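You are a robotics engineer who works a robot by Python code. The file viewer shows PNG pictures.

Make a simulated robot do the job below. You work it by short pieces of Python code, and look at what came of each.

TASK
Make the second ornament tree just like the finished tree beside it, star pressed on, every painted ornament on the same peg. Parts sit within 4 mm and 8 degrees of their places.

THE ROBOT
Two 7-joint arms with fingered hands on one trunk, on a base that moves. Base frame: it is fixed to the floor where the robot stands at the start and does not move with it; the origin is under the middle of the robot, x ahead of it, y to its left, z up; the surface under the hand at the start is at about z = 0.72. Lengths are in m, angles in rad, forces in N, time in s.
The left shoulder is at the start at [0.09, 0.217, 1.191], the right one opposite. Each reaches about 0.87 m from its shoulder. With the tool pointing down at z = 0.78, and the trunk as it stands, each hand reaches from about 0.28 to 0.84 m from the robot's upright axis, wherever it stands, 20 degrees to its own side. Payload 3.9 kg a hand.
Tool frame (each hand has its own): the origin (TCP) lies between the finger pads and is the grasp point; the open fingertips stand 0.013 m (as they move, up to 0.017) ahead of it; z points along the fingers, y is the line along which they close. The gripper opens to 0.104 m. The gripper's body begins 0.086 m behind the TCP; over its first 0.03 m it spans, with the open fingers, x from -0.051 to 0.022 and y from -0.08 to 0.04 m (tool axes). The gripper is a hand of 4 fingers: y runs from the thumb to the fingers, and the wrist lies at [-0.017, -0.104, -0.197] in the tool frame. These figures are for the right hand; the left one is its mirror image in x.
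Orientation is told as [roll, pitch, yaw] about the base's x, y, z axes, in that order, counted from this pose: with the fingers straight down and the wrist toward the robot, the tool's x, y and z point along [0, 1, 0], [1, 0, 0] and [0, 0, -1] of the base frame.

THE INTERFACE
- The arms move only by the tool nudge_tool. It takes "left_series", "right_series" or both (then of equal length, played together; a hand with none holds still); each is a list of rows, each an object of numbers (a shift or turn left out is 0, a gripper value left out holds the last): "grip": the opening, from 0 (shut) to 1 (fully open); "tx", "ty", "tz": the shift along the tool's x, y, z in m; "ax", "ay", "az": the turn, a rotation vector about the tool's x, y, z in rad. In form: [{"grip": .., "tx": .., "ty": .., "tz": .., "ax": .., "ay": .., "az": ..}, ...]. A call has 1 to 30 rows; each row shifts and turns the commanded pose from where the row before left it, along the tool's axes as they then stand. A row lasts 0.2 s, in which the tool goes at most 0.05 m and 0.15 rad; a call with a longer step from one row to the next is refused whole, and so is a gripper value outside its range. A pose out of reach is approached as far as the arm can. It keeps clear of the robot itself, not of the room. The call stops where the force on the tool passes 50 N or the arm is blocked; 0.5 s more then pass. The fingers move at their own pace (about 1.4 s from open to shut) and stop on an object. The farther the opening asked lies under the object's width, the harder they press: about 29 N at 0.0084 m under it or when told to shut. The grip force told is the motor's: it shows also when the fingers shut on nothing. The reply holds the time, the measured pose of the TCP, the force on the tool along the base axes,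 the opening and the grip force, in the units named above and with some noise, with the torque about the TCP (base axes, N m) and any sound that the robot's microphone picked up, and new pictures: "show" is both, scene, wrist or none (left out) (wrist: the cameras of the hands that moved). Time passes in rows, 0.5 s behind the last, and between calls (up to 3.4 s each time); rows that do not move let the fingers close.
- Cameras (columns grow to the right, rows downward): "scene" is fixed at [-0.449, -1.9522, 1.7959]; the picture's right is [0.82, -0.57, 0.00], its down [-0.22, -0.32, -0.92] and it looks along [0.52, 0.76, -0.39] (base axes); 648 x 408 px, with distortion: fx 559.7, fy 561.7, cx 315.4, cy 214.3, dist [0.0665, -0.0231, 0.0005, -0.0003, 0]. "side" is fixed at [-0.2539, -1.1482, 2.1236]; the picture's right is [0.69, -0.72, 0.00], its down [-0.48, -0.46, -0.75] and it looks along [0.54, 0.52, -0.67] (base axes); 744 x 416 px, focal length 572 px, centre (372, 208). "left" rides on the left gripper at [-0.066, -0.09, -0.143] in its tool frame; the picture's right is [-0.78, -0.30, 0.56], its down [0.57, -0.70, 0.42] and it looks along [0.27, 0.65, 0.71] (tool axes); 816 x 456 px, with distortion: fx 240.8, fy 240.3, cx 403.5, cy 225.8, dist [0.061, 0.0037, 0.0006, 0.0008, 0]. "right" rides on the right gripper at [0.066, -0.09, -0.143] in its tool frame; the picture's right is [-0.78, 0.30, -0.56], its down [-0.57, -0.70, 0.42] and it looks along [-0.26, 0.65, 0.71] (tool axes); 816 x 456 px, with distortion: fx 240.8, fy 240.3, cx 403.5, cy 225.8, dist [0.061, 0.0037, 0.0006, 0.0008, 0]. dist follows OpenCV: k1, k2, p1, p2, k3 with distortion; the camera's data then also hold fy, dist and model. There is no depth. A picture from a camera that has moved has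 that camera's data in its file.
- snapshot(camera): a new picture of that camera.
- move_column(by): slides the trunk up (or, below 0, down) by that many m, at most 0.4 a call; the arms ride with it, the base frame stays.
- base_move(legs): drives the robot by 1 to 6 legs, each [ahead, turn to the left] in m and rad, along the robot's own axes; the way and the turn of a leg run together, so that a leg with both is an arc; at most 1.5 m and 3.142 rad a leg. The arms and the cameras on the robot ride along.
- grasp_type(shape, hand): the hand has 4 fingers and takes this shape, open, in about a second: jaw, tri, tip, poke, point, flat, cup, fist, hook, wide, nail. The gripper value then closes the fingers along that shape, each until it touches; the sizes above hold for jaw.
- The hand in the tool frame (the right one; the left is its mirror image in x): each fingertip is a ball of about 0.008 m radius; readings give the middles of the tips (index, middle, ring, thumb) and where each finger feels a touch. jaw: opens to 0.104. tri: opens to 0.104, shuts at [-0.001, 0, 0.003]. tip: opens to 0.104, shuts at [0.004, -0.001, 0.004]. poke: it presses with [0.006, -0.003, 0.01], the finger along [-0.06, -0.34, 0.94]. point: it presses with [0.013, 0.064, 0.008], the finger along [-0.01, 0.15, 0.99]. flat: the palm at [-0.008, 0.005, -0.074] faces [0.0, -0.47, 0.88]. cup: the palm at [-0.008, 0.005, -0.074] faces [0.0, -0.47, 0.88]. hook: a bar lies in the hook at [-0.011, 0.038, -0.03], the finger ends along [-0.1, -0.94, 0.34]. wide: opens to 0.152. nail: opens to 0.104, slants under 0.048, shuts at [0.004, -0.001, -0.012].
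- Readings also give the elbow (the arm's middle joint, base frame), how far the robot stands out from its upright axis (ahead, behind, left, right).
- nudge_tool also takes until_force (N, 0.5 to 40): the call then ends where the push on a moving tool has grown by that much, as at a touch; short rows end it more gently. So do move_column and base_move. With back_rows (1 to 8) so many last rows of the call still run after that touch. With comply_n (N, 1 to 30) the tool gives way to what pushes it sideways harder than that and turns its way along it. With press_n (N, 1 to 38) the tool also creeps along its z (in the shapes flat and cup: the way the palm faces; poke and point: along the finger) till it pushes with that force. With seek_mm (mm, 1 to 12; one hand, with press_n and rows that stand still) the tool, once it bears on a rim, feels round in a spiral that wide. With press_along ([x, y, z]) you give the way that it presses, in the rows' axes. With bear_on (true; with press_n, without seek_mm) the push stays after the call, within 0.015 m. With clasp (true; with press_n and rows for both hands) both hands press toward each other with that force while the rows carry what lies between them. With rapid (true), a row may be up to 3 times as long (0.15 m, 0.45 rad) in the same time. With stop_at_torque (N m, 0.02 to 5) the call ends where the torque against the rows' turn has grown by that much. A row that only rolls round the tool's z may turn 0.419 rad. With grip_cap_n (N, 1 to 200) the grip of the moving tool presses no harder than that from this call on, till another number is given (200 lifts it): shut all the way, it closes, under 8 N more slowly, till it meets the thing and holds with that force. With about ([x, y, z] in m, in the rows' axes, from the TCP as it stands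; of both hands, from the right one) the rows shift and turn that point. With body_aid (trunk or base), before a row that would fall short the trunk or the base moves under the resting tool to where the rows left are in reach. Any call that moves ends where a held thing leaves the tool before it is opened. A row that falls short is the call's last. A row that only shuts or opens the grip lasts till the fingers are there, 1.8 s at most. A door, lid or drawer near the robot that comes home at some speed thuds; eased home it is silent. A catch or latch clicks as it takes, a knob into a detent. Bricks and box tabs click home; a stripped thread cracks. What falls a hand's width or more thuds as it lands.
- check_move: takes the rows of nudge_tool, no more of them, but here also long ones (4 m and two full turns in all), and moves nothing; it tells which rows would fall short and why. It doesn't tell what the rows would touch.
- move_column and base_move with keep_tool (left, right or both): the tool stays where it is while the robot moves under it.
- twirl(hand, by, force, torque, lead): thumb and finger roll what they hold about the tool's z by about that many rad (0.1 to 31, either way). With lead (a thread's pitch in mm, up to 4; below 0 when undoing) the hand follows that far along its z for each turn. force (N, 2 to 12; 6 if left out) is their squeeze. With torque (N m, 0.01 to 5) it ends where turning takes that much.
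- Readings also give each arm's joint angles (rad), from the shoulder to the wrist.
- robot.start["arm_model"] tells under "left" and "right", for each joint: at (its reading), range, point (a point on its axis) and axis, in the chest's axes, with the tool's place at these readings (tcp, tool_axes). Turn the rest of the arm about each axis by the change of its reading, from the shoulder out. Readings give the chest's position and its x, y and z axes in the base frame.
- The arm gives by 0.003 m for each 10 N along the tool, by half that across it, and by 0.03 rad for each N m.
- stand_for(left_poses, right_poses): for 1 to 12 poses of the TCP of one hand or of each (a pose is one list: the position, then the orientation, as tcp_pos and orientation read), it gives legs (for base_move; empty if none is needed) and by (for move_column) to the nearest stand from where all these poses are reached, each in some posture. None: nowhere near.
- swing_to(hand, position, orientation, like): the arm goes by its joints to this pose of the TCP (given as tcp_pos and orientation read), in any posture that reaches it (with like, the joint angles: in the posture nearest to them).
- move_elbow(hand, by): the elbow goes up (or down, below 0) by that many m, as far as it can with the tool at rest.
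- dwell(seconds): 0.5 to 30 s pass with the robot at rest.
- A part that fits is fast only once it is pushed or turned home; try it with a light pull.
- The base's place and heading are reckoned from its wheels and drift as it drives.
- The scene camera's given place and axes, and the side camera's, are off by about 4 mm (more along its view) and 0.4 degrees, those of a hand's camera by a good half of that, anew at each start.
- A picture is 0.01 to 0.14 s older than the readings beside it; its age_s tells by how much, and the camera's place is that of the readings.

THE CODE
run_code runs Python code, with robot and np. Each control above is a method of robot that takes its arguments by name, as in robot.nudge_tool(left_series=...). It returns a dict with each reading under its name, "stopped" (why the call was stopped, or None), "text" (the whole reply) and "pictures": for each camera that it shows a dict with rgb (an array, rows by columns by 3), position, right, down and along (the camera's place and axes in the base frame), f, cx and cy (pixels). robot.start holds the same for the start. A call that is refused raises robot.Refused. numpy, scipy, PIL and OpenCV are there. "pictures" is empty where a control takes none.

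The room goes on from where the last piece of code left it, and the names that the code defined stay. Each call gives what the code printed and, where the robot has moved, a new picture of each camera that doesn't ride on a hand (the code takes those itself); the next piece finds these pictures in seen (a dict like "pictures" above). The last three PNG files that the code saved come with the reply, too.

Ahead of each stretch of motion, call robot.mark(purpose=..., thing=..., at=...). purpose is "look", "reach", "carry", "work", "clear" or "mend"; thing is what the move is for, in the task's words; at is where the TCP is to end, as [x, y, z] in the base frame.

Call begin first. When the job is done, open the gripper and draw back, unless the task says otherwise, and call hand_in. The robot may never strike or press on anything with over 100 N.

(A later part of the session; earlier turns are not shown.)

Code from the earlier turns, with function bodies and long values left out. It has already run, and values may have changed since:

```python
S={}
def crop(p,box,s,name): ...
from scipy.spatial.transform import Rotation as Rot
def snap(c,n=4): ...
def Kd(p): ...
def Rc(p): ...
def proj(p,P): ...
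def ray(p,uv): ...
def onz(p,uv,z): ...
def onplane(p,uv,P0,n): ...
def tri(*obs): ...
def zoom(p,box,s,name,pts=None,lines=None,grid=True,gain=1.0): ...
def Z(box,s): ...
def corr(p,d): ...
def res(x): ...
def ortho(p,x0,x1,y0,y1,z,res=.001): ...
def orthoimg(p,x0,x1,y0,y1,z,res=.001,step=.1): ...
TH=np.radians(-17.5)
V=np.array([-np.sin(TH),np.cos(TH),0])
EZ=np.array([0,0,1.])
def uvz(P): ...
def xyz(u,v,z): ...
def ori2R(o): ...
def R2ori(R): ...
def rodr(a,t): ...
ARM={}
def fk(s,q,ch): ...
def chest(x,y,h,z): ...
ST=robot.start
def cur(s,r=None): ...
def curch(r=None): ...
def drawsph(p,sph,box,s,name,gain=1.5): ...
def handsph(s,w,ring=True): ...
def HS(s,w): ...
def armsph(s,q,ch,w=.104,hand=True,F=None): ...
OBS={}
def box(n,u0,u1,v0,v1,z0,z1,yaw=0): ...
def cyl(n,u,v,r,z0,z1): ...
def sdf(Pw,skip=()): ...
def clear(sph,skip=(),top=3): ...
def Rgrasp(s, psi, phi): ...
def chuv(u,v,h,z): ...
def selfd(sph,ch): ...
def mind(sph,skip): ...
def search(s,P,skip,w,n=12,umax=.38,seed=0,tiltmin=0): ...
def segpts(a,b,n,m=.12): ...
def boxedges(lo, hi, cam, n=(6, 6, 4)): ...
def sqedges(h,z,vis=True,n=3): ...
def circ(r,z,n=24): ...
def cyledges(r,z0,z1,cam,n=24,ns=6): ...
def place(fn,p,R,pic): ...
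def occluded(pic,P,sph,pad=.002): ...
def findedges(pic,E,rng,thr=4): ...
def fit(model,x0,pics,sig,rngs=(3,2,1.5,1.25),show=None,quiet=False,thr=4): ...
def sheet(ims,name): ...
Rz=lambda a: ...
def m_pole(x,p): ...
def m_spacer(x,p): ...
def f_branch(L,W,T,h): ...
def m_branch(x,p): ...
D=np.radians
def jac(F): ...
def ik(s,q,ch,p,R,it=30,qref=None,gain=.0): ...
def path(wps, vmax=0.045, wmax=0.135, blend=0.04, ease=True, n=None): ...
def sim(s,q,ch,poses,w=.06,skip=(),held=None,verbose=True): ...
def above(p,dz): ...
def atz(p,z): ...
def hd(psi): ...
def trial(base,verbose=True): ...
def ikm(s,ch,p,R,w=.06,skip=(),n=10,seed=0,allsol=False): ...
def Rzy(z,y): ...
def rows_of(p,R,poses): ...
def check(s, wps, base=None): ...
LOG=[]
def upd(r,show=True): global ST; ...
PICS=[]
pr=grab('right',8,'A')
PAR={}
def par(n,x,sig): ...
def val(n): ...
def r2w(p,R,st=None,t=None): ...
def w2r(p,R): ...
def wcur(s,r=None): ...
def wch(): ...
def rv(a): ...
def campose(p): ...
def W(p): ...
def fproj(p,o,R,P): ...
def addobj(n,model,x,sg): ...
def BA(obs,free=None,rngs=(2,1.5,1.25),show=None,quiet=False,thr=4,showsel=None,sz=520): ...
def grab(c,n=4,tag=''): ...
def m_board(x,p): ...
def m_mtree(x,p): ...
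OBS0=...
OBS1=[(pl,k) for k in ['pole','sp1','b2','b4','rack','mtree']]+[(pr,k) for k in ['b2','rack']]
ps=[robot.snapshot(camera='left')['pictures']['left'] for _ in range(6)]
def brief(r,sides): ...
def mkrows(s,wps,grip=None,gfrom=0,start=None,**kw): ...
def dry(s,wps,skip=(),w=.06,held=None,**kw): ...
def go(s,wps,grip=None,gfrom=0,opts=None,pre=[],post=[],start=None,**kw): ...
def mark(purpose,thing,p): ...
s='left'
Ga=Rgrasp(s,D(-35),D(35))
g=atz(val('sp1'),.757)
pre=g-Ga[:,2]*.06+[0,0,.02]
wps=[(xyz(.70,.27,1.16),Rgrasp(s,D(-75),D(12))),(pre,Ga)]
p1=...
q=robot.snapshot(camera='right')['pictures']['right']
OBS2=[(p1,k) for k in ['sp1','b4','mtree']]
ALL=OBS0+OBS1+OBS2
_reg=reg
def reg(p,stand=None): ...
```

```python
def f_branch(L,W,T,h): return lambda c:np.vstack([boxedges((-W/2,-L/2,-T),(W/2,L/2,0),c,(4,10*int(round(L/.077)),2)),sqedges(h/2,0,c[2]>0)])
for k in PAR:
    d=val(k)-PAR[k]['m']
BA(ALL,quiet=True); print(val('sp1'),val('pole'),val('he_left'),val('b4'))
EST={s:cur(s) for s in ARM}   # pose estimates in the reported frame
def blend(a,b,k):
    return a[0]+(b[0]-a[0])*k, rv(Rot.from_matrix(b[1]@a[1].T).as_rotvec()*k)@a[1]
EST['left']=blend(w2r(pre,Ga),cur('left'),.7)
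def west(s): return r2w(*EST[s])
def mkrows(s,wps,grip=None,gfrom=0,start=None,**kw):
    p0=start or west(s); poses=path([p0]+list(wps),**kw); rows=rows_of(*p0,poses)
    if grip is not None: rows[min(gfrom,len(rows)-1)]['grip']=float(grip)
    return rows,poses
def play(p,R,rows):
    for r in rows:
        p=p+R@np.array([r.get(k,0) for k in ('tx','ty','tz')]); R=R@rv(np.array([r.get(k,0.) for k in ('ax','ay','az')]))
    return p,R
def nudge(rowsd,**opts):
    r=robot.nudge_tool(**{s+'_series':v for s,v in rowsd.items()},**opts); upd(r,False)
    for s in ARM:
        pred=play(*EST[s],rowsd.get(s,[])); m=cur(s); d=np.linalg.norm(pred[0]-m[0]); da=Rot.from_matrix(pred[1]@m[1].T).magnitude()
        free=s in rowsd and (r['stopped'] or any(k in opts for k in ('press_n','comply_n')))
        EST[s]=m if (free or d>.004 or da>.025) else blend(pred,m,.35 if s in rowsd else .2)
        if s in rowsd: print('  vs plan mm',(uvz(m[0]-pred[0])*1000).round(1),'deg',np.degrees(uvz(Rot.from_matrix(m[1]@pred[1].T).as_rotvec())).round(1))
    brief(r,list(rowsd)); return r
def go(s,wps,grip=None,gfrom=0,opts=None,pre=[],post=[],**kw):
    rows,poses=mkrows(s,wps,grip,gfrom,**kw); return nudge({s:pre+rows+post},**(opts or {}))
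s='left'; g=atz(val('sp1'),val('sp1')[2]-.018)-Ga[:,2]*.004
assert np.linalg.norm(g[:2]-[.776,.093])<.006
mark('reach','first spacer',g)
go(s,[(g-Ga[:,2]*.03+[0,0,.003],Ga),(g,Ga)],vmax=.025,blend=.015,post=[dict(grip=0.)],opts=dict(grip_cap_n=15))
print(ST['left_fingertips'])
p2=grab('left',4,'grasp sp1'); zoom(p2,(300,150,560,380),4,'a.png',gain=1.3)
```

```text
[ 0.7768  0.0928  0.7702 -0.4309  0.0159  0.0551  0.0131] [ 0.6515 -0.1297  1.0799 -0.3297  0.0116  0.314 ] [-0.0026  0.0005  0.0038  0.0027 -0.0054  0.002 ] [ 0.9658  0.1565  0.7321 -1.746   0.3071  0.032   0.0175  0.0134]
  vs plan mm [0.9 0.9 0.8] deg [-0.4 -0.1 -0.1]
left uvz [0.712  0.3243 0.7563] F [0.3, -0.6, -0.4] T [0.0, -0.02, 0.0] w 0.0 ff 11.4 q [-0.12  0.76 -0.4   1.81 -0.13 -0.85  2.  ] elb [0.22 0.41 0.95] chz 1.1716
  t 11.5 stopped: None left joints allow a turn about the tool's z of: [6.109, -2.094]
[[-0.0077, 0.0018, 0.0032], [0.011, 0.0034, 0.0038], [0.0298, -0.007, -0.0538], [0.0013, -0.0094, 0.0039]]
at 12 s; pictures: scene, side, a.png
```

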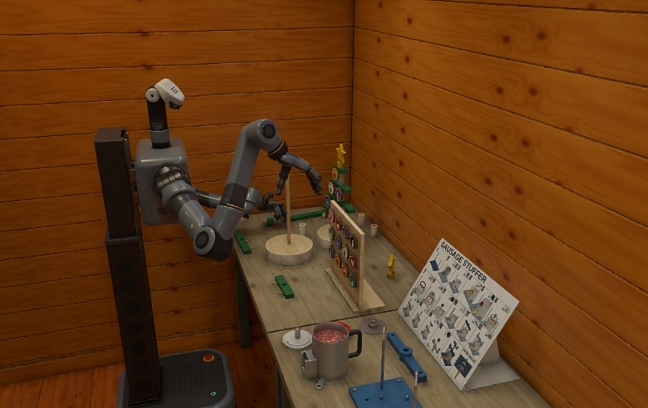

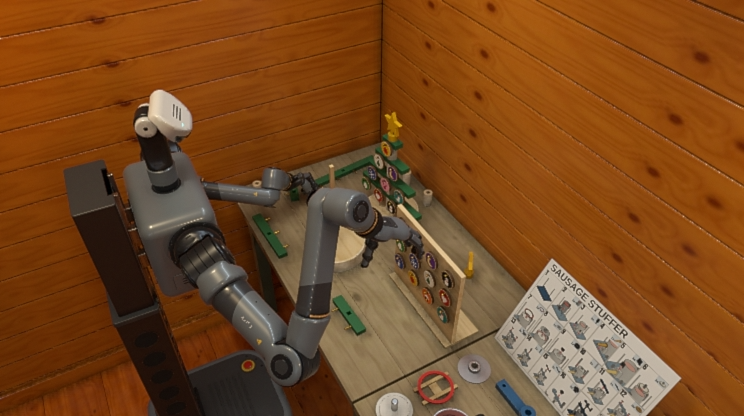

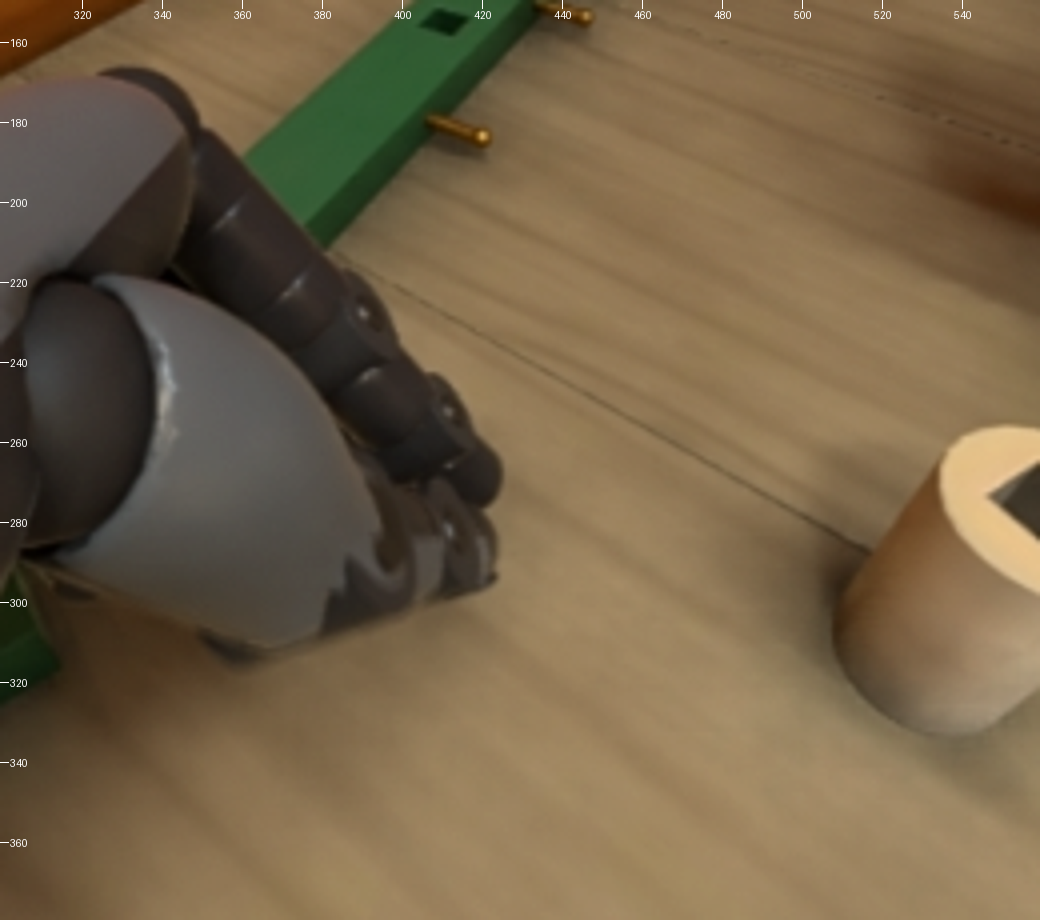

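```python
w2=W(p2); c=onz(w2,(557,279),.7702); print(c,uvz(c),'moved',uvz(c-val('sp1')[:3]))
addobj('sp1b',m_spacer,[*c,0,.016,.056,.0132],[.004,.004,.0005,.8,.0002,.0005,.0003])
orthoimg(w2,c[0]-.03,c[0]+.03,c[1]-.03,c[1]+.03,.7702,res=.0001,step=.01).save('b.png')
def ring(c,r,z): a=np.linspace(0,2*np.pi,40); return np.c_[c[0]+r*np.cos(a),c[1]+r*np.sin(a),np.full(40,z)]
p,R=west('left'); T=np.array(ST['left_fingertips'])@R.T+p
zoom(w2,(250,130,620,380),4,'a.png',gain=1.6,pts=T,lines=[ring(val('sp1'),.016,.7702),ring(val('sp1'),.016,.714)])
a=zoom(seen['scene'],(240,180,330,250),9,None,gain=1.6); b=zoom(seen['side'],(250,155,340,225),9,None,gain=1.6); sheet([a,b],'c.png')
print(R.T@(atz(val('sp1'),.752)-p))
print(ST['text'])
```

```text
[0.8007 0.     0.7702] [0.7636 0.2408 0.7702] moved [ 0.0507 -0.0813  0.    ]
[ 0.0004 -0.0004  0.0043]
clock: 11.5
left_tcp_pos: [0.7752, 0.0984, 0.7563]
left_orientation: [-0.616, 0.004, 0.658]
left_wrist_force: [0.3, -0.6, -0.4]
left_torque: [0.0, -0.02, 0.0]
left_width: 0.0
left_finger_force: 11.4
left_shape: tri
left_fingertips: [[-0.0077, 0.0018, 0.0032], [0.011, 0.0034, 0.0038], [0.0298, -0.007, -0.0538], [0.0013, -0.0094, 0.0039]]
left_joint angles: [-0.119, 0.761, -0.401, 1.813, -0.131, -0.853, 2.004]
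left_elbow: [0.3299, 0.3244, 0.9538]
right_tcp_pos: [0.4271, -0.5603, 1.1854]
right_orientation: [0.001, -0.001, -0.336]
right_wrist_force: [-1.0, 0.5, -0.4]
right_torque: [0.0, 0.02, 0.01]
right_width: 0.1038
right_finger_force: 0.0
right_shape: jaw
right_fingertips: [[0.0113, 0.0592, 0.0037], [-0.0108, 0.0603, 0.0047], [-0.0346, 0.0597, 0.0003], [0.0001, -0.0598, 0.0007]]
right_joint angles: [0.386, 1.119, 0.506, 2.234, 1.279, -2.007, 0.518]
right_elbow: [0.1351, -0.5571, 1.0865]
left joints allow a turn about the tool's z of: [6.109, -2.094]
trunk travel left (down, up): [-0.625, 0.315]
robot x, y, heading: [0.1296, -0.0481, -0.335]
stands out: [0.581, 0.235, 0.493, 0.56]
chest position: [0.1313, -0.0457, 1.1716]
chest axes: [[0.9443, -0.3292, -0.0001], [0.3292, 0.9443, 0.0], [0.0001, -0.0001, 1.0]]
at 12 s; pictures: b.png, a.png, c.png
```

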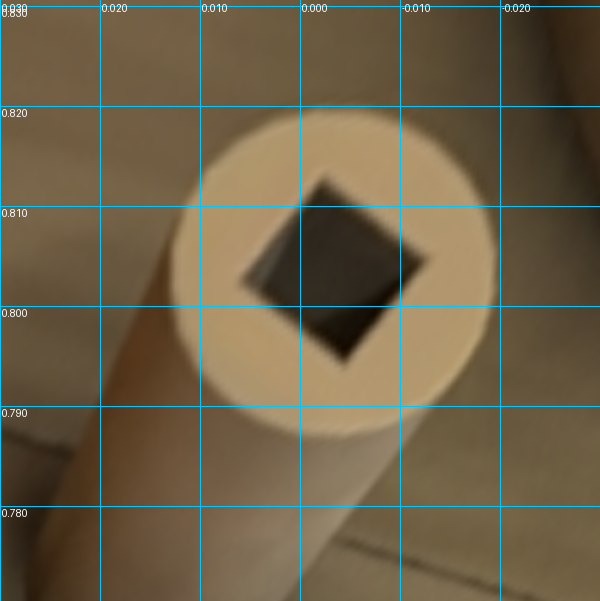

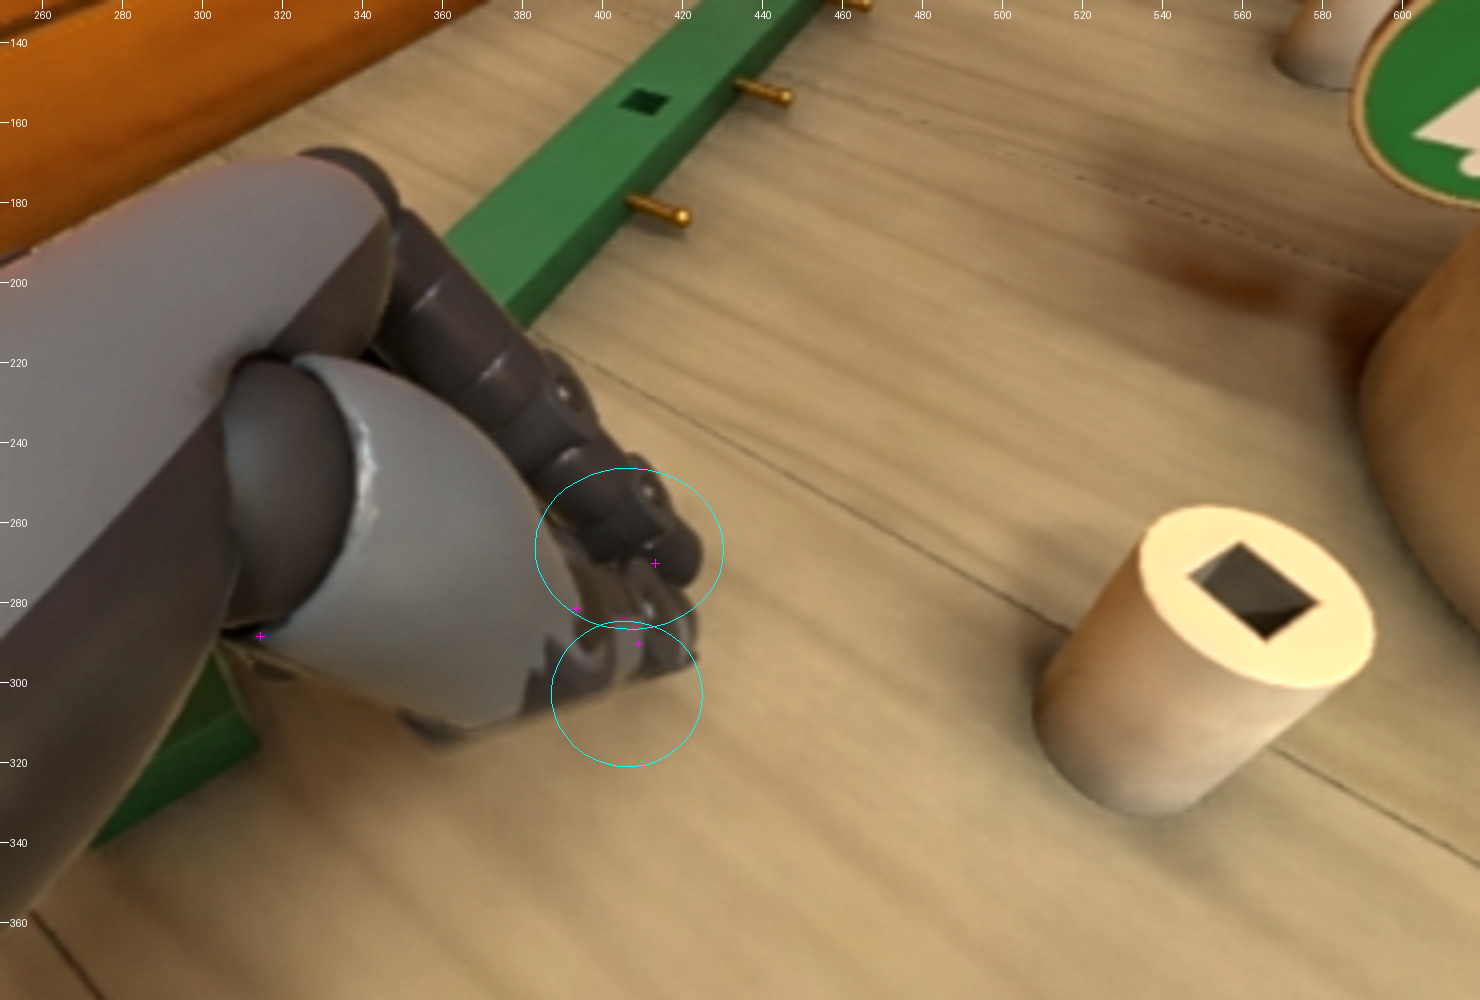

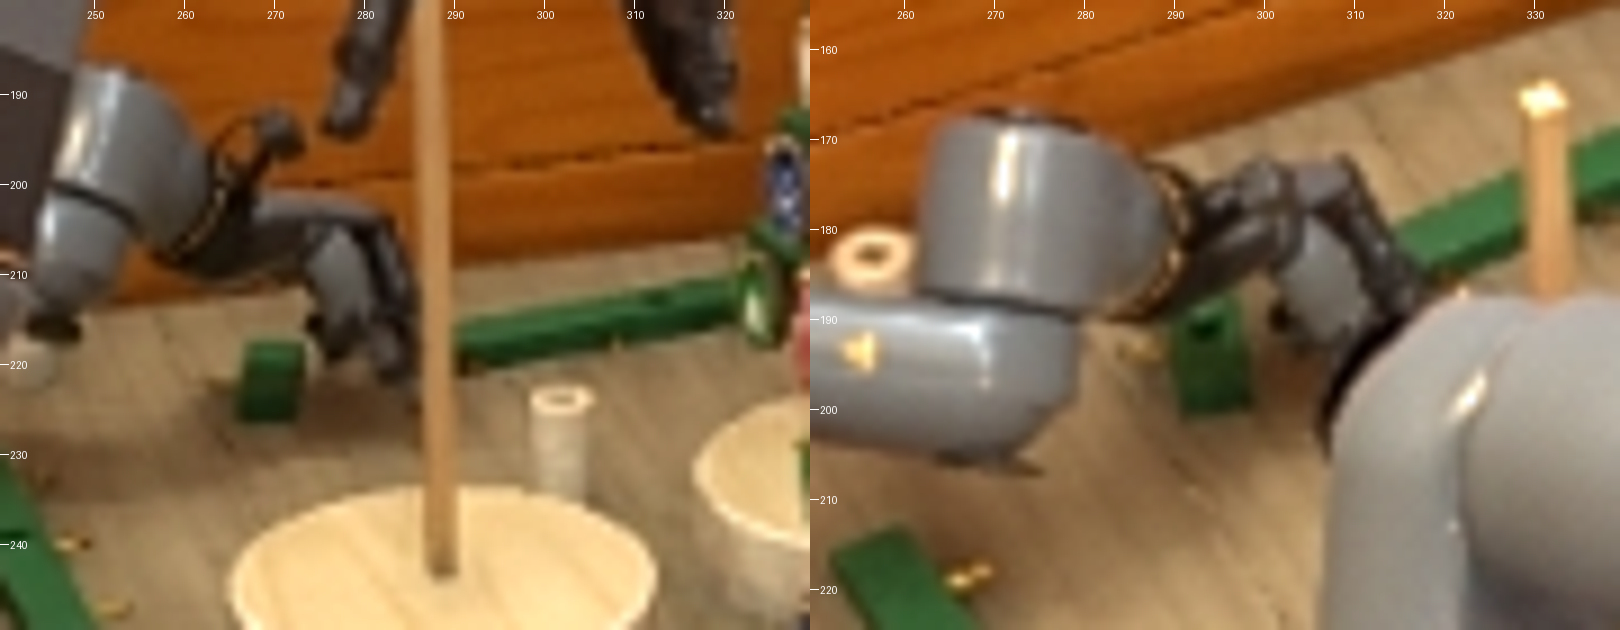

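```python
PAR['sp1b']['x'][:4]=PAR['sp1b']['m'][:4]=[.8036,-.0034,.7702,D(-39)]
BA([(p2,'b4'),(p2,'mtree')],free=['j'],rngs=(3,2,1.5))
BA([(p2,'sp1b')],free=['sp1b'],rngs=(3,2,1.5)); print(np.degrees(val('sp1b')[3]))
def obsbranch(n):
    x=val(n); c=uvz(x[:3]); box(n,c[0]-.038,c[0]+.038,c[1]-x[4]/2,c[1]+x[4]/2,.7,x[2],x[3]-TH)
for n in ['b1','b2','b3','b4']: obsbranch(n)
box('table',.452,1.2,-1.6,.56,.62,.715); OBS.pop('sp1')
s='left'; Ga=Rgrasp(s,D(-45),D(48)); ax=atz(val('sp1b'),.745)
g=ax+hd(D(-45))*.003
wps=[(g-hd(D(-45))*.045+[0,0,.008],Ga),(g,Ga)]
if dry(s,wps,vmax=.015,blend=.02):
    mark('mend','first spacer',g)
    go(s,wps,grip=.5,vmax=.015,blend=.02)
    print(ST['left_fingertips'])
    p3=grab('left',4,'at sp1'); w3=W(p3); p,R=west('left'); T=np.array(ST['left_fingertips'])@R.T+p
    zoom(w3,(300,170,520,360),6,'a.png',gain=1.6,pts=T,lines=[ring(val('sp1b'),.016,.7702),ring(val('sp1b'),.016,.714)])
```

```text
j8:b4:118:0.11 j8:mtree:8:0.30
sp1b [ 0.8025 -0.0013  0.7704 -0.6772  0.0162  0.0564  0.0131] sd [0.0004 0.0002 0.0004 0.0235 0.0001 0.0003 0.0001]
j8:sp1b:58:0.14
-38.798979341336754
 left n=9 err=0.000 arm=(0.054, 'b3', 11, 5) hand=(0.013, 'b4', 30, 0) held=(9,) self=0.116 jm=(0.71, 4, 0) q=[ 0.01  0.57 -0.45  1.58 -0.26 -0.52  2.04] elb=[0.25 0.36 0.92]
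   every row is in reach
  vs plan mm [ 1.  -0.3  1.8] deg [-0.1 -0.1  0.3]
left uvz [0.7689 0.2377 0.7468] F [0.2, 0.2, 0.3] T [-0.02, -0.01, 0.02] w 0.0512 ff 0.1 q [ 0.01  0.56 -0.44  1.58 -0.26 -0.52  2.03] elb [0.25 0.36 0.92] chz 1.1717
  t 13.9 stopped: None left joints allow a turn about the tool's z of: [5.934, -2.967]
[[-0.0107, 0.0341, 0.0036], [0.0115, 0.0326, 0.0051], [0.0298, -0.007, -0.0538], [-0.0005, -0.0347, 0.0031]]
at 14 s; pictures: scene, side, a.png
```

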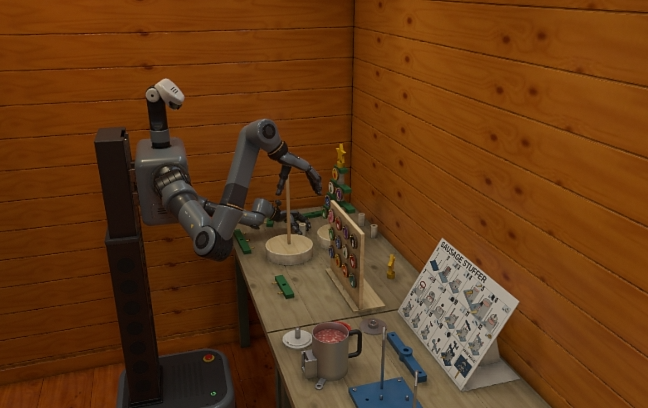

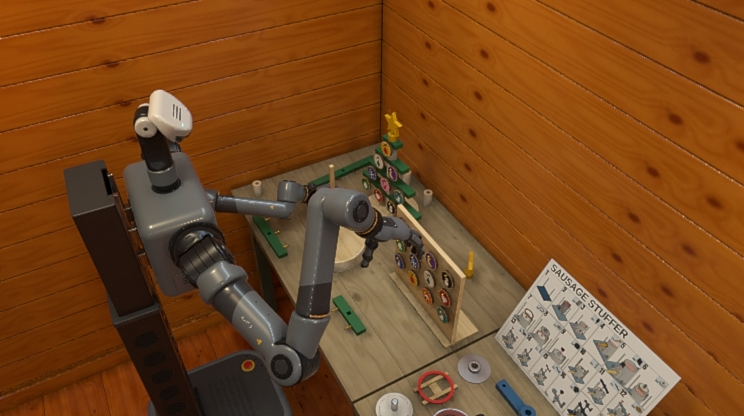

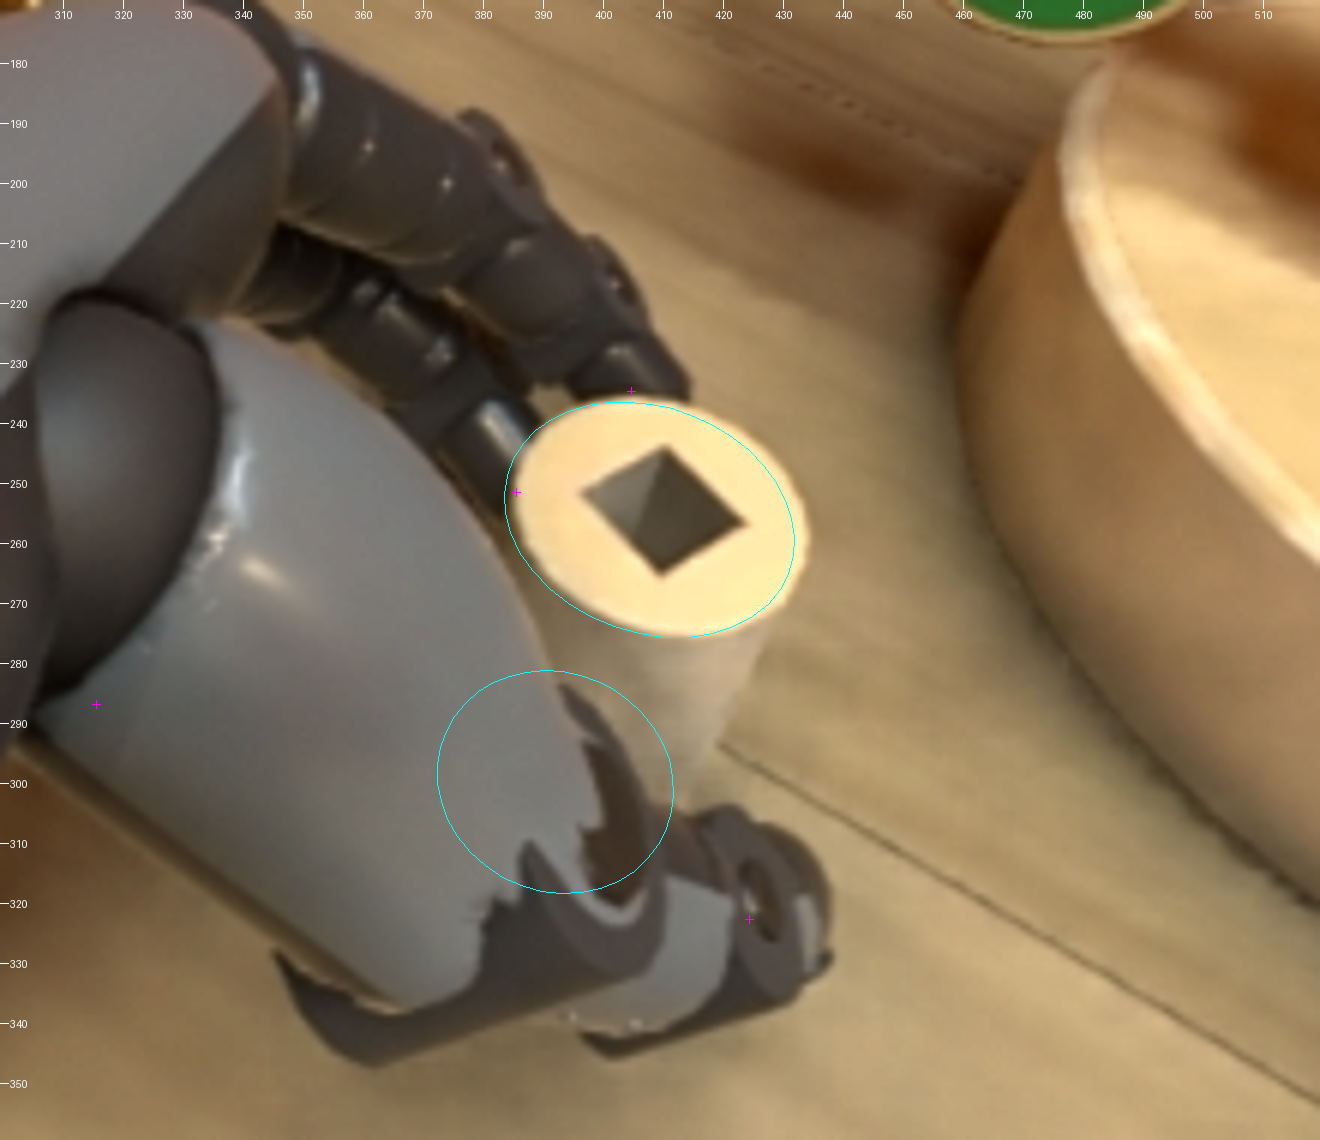

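```python
go(s,[(g+hd(D(-45))*.001,Ga)],n=1,post=[dict(grip=0.)],opts=dict(grip_cap_n=7))
print(ST['left_fingertips']); print([l for l in ST['text'].split('\n') if 'touch' in l])
p4=grab('left',4,'held sp1'); w3=W(p4); p,R=west('left'); T=np.array(ST['left_fingertips'])@R.T+p
zoom(w3,(300,170,520,360),5,'a.png',gain=1.6,pts=T,lines=[ring(val('sp1b'),.016,.7702),ring(val('sp1b'),.016,.714)])
```

```text
vs plan mm [1.3 0.8 0.2] deg [-0.1 -0.1  0.3]
left uvz [0.7699 0.2381 0.7452] F [0.4, -1.3, 0.6] T [-0.02, 0.02, 0.03] w 0.0222 ff 6.7 q [ 0.01  0.56 -0.44  1.57 -0.26 -0.52  2.03] elb [0.25 0.36 0.92] chz 1.1717
  t 15.6 stopped: None left joints allow a turn about the tool's z of: [5.934, -2.967]
[[-0.0082, 0.0119, 0.003], [0.0114, 0.0218, 0.004], [0.0298, -0.007, -0.0538], [-0.0001, -0.0229, 0.003]]
[]
at 16 s; pictures: scene, side, a.png
```

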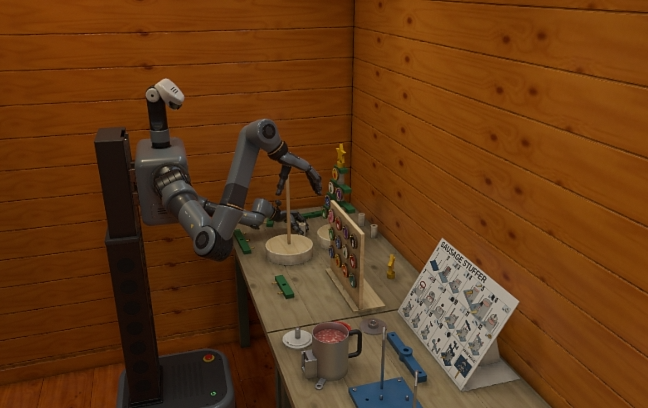

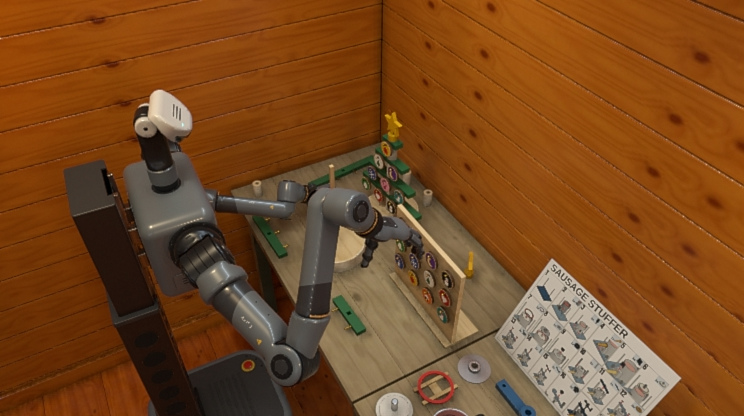

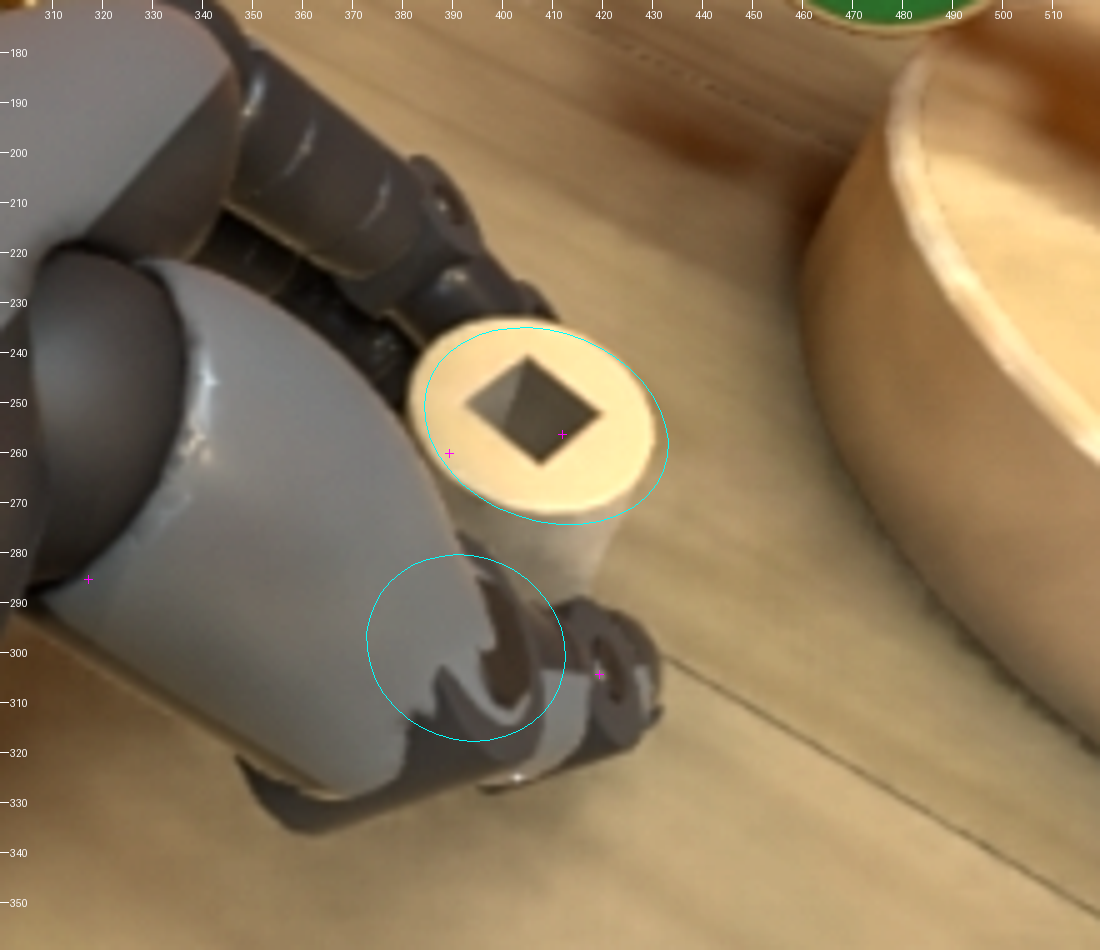

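```python
def m_sp6(x,p): return place(lambda c:np.vstack([cyledges(.016,-.056,0,c,n=36,ns=10),sqedges(.0131/2,0,c[2]>0,n=4)]),x[:3],rv(np.array([x[4],x[5],0]))@Rz(x[3]),p)
addobj('h3',m_sp6,[*val('sp1b')[:4],0,0],[.004,.004,.001,.2,.15,.15]); BA([(p3,'h3')],free=['h3'],rngs=(4,3,2,1.5))
addobj('h',m_sp6,[*val('sp1b')[:4],0,0],[.004,.004,.002,.2,.15,.15]); BA([(p4,'h')],free=['h'],rngs=(4,3,2,1.5),show='a.png',sz=800)
print(np.degrees(val('h3')[3:]),np.degrees(val('h')[3:]))
print({k:v for k,v in ST.items() if k.startswith('left')})
a=zoom(seen['scene'],(280,200,330,245),14,'b.png',gain=1.5,lines=[]) if False else zoom(seen['scene'],(280,200,330,245),14,'b.png',gain=1.5)
```

```text
h3 [ 0.8026 -0.0023  0.771  -0.6687 -0.0017 -0.0101] sd [0.0003 0.0001 0.0004 0.0256 0.0054 0.0073]
j9:h3:59:0.08
h [ 0.8035  0.0008  0.7703 -0.5304  0.0018 -0.0003] sd [0.0004 0.0001 0.0004 0.0253 0.0067 0.0074]
j10:h:58:0.06
[-38.3147  -0.0977  -0.58  ] [-30.3912   0.1047  -0.015 ]
{'left_tcp_pos': [0.805, -0.0011, 0.7452], 'left_orientation': [-0.84, 0.0, 0.49], 'left_wrist_force': [0.4, -1.3, 0.6], 'left_torque': [-0.02, 0.02, 0.03], 'left_width': 0.0222, 'left_finger_force': 6.7, 'left_shape': 'tri', 'left_fingertips': [[-0.0082, 0.0119, 0.003], [0.0114, 0.0218, 0.004], [0.0298, -0.007, -0.0538], [-0.0001, -0.0229, 0.003]], 'left_joint angles': [0.009, 0.562, -0.442, 1.574, -0.265, -0.522, 2.03], 'left_elbow': [0.3483, 0.2665, 0.9181], "left joints allow a turn about the tool's z of": [5.934, -2.967]}
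at 16 s; pictures: a.png, b.png
```

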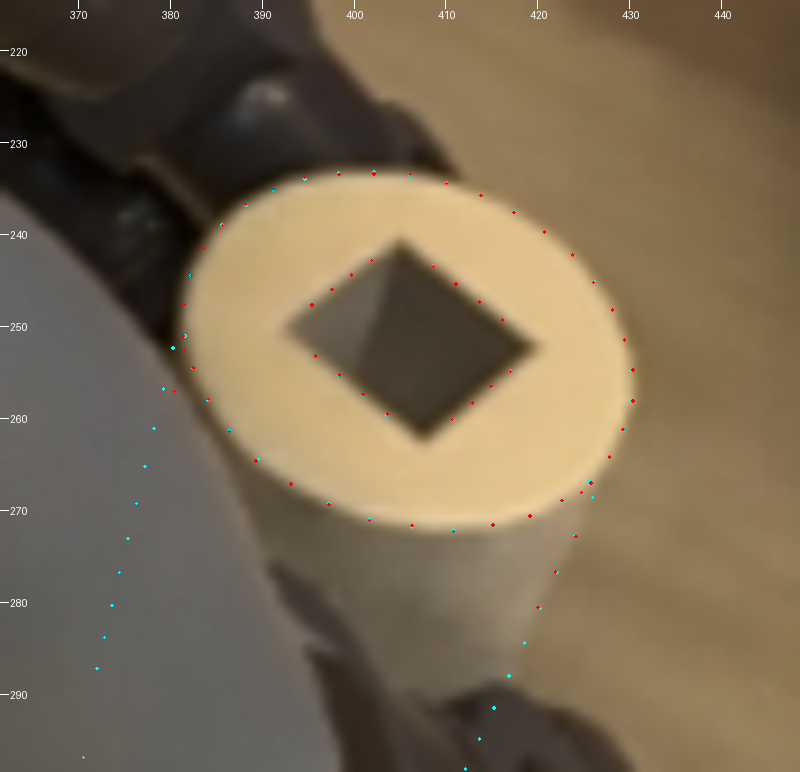

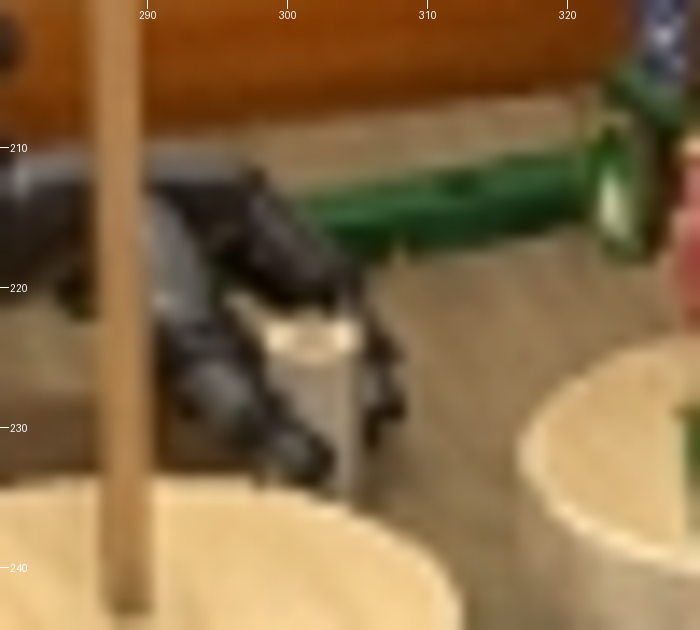

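```python
def Xrep(c):
    L=[p for p in PICS if p.get('cam')==c]; t=[];Rs=[]
    for p in L: a,R=cur(c,p['st']); t.append(R.T@(p['position']-a)); Rs.append(R.T@Rc(p).T)
    return np.mean(t,0),Rot.from_matrix(Rs).mean().as_matrix()
def toolpose(p):
    # tool pose (world) that goes with this picture's fitted camera pose
    t,Rx=Xrep(p['cam']); d=val('he_'+p['cam']); t=t+Rx@d[:3]; Rx=Rx@rv(d[3:]).T
    o,R=campose(p); Rt=R.T@Rx.T; return o-Rt@t,Rt
def pose6(x): return np.array(x[:3]),rv(np.array([x[4],x[5],0]))@Rz(x[3])
def x6(p,R):
    z=R[:,2]; a=np.cross(EZ,z); a=a/(np.linalg.norm(a)+1e-12)*np.arccos(np.clip(z[2],-1,1)); M=rv(a).T@R
    return np.r_[p,np.arctan2(M[1,0],M[0,0]),a[:2]]
def rel(T,O): return T[1].T@(O[0]-T[0]),T[1].T@O[1]
def comp(T,H): return T[0]+T[1]@H[0],T[1]@H[1]
def toolfor(O,H): R=O[1]@H[1].T; return O[0]-R@H[0],R
HELD=rel(toolpose(p4),pose6(val('h'))); print(HELD[0],Xrep('left')[0])
POLE=val('pole')[:3].copy(); PYAW=val('pole')[3]
hs=np.array([[*(HELD[0]+HELD[1]@[0,0,-z]),.016] for z in (.012,.028,.044)])
O0=comp(west('left'),HELD); Oh=(above(POLE,.056+.012),Rz(PYAW-np.pi/2))
y0=val('h')[3]
wps=[toolfor(o,HELD) for o in [(above(O0[0],.08),Rz(y0)),(xyz(.735,.20,1.13),Rz(y0-D(60))),(above(Oh[0],.015)+V*.03,Oh[1]),Oh]]
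if dry(s,wps,held=hs,w=.032,blend=.035):
    mark('carry','first spacer',wps[-1][0])
    go(s,wps,blend=.035,pre=[])
    print(ST['left_fingertips'])
    p5=grab('left',6,'hover sp1'); zoom(p5,(0,0,816,456),2,'a.png',grid=False,gain=1.2)
```

```text
[-0.0158  0.0011 -0.0219] [-0.0679 -0.0896 -0.1427]
 left n=15 err=0.000 arm=(0.009, 'lwall', 5, 6) hand=(0.015, 'pole', 31, 14) held=(0.007, 'pole', 2, 14) self=0.122 jm=(0.43, 4, 6) q=[ 0.85  1.32 -0.51  2.03  2.12 -0.97  0.53] elb=[0.38 0.46 1.17]
   every row is in reach
  vs plan mm [ 111.5  169.8 -318.6] deg [-0.  -0.1 77.8]
left uvz [0.7686 0.2373 0.8029] F [-0.1, -0.3, 0.7] T [-0.02, 0.03, 0.03] w 0.0 ff 1.9 q [ 0.01  0.69 -0.45  1.76 -0.13 -0.65  2.  ] elb [0.26 0.39 0.94] chz 1.172
  t 16.7 stopped: stopped in row 4 (left hand): the held thing left the tool; the commanded pose is now the measured one left joints allow a turn about the tool's z of: [6.109, -2.269] stopped in row 4 (left hand): the held thing left the tool; the commanded pose is now the measured one
[[-0.007, 0.0068, 0.0041], [0.0112, 0.0071, 0.0039], [0.0298, -0.007, -0.0538], [0.0008, -0.0085, 0.0043]]
at 17 s; pictures: scene, side, a.png
```

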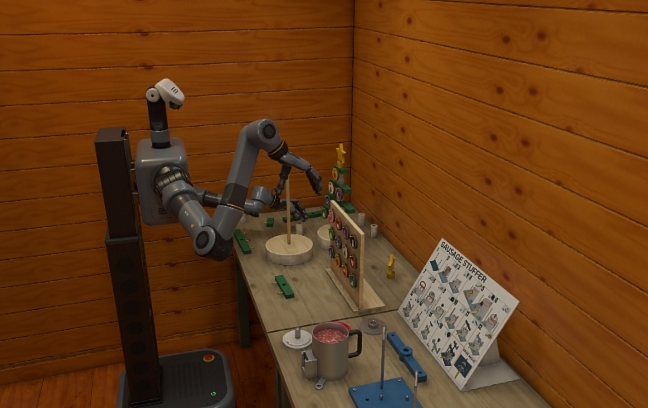

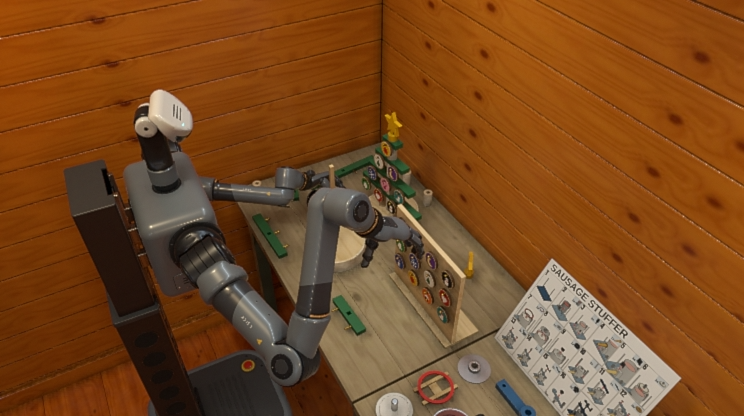

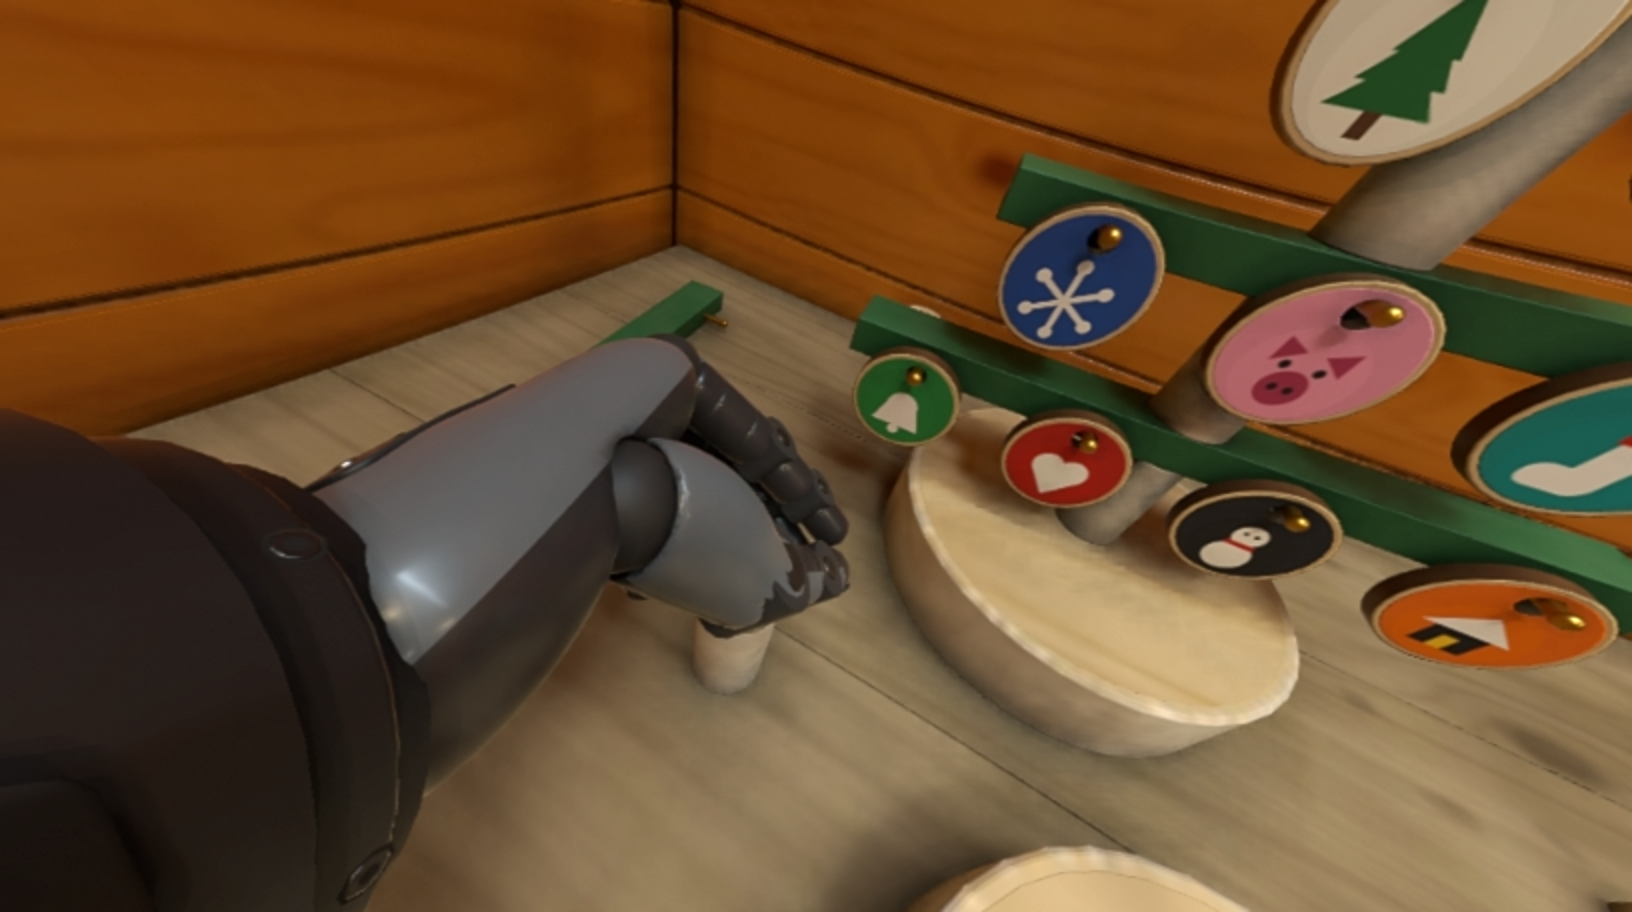

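```python
print(LOG[-2]['text'])
ims=[]
for p in (p3,p4,p5):
    w=W(p); a,R=toolpose(p); T=np.array(p['st']['left_fingertips'])@R.T+a
    ims.append(zoom(w,(340,180,450,350),6,None,gain=2.2,pts=T))
sheet(ims,'a.png')
w=W(S['left']); a,R=toolpose(S['left']); T=np.array(robot.start['left_fingertips'])@R.T+a
i1=zoom(w,(335,165,425,255),9,None,gain=2.2,pts=T); i2=zoom(w,(385,310,475,400),9,None,gain=2.2,pts=T); sheet([i1,i2],'b.png')
a=zoom(seen['scene'],(270,190,330,245),14,None,gain=1.8); b=zoom(seen['side'],(285,160,345,215),14,None,gain=1.6); sheet([a,b],'c.png')
```

```text
clock: 15.6
left_tcp_pos: [0.805, -0.0011, 0.7452]
left_orientation: [-0.84, 0.0, 0.49]
left_wrist_force: [0.4, -1.3, 0.6]
left_torque: [-0.02, 0.02, 0.03]
left_width: 0.0222
left_finger_force: 6.7
left_shape: tri
left_fingertips: [[-0.0082, 0.0119, 0.003], [0.0114, 0.0218, 0.004], [0.0298, -0.007, -0.0538], [-0.0001, -0.0229, 0.003]]
left_joint angles: [0.009, 0.562, -0.442, 1.574, -0.265, -0.522, 2.03]
left_elbow: [0.3483, 0.2665, 0.9181]
right_tcp_pos: [0.4271, -0.5603, 1.1853]
right_orientation: [0.001, -0.001, -0.336]
right_wrist_force: [-0.5, 0.9, 0.2]
right_torque: [0.01, -0.03, -0.03]
right_width: 0.1038
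right_finger_force: 0.0
right_shape: jaw
right_fingertips: [[0.0113, 0.0592, 0.0037], [-0.0108, 0.0603, 0.0047], [-0.0346, 0.0597, 0.0003], [0.0001, -0.0598, 0.0007]]
right_joint angles: [0.386, 1.119, 0.506, 2.234, 1.279, -2.007, 0.518]
right_elbow: [0.1351, -0.5571, 1.0865]
left joints allow a turn about the tool's z of: [5.934, -2.967]
trunk travel left (down, up): [-0.625, 0.315]
robot x, y, heading: [0.1296, -0.0481, -0.335]
stands out: [0.649, 0.235, 0.443, 0.56]
chest position: [0.1313, -0.0458, 1.1717]
chest axes: [[0.9443, -0.3292, -0.0001], [0.3292, 0.9443, 0.0001], [0.0001, -0.0001, 1.0]]
at 17 s; pictures: a.png, b.png, c.png
```

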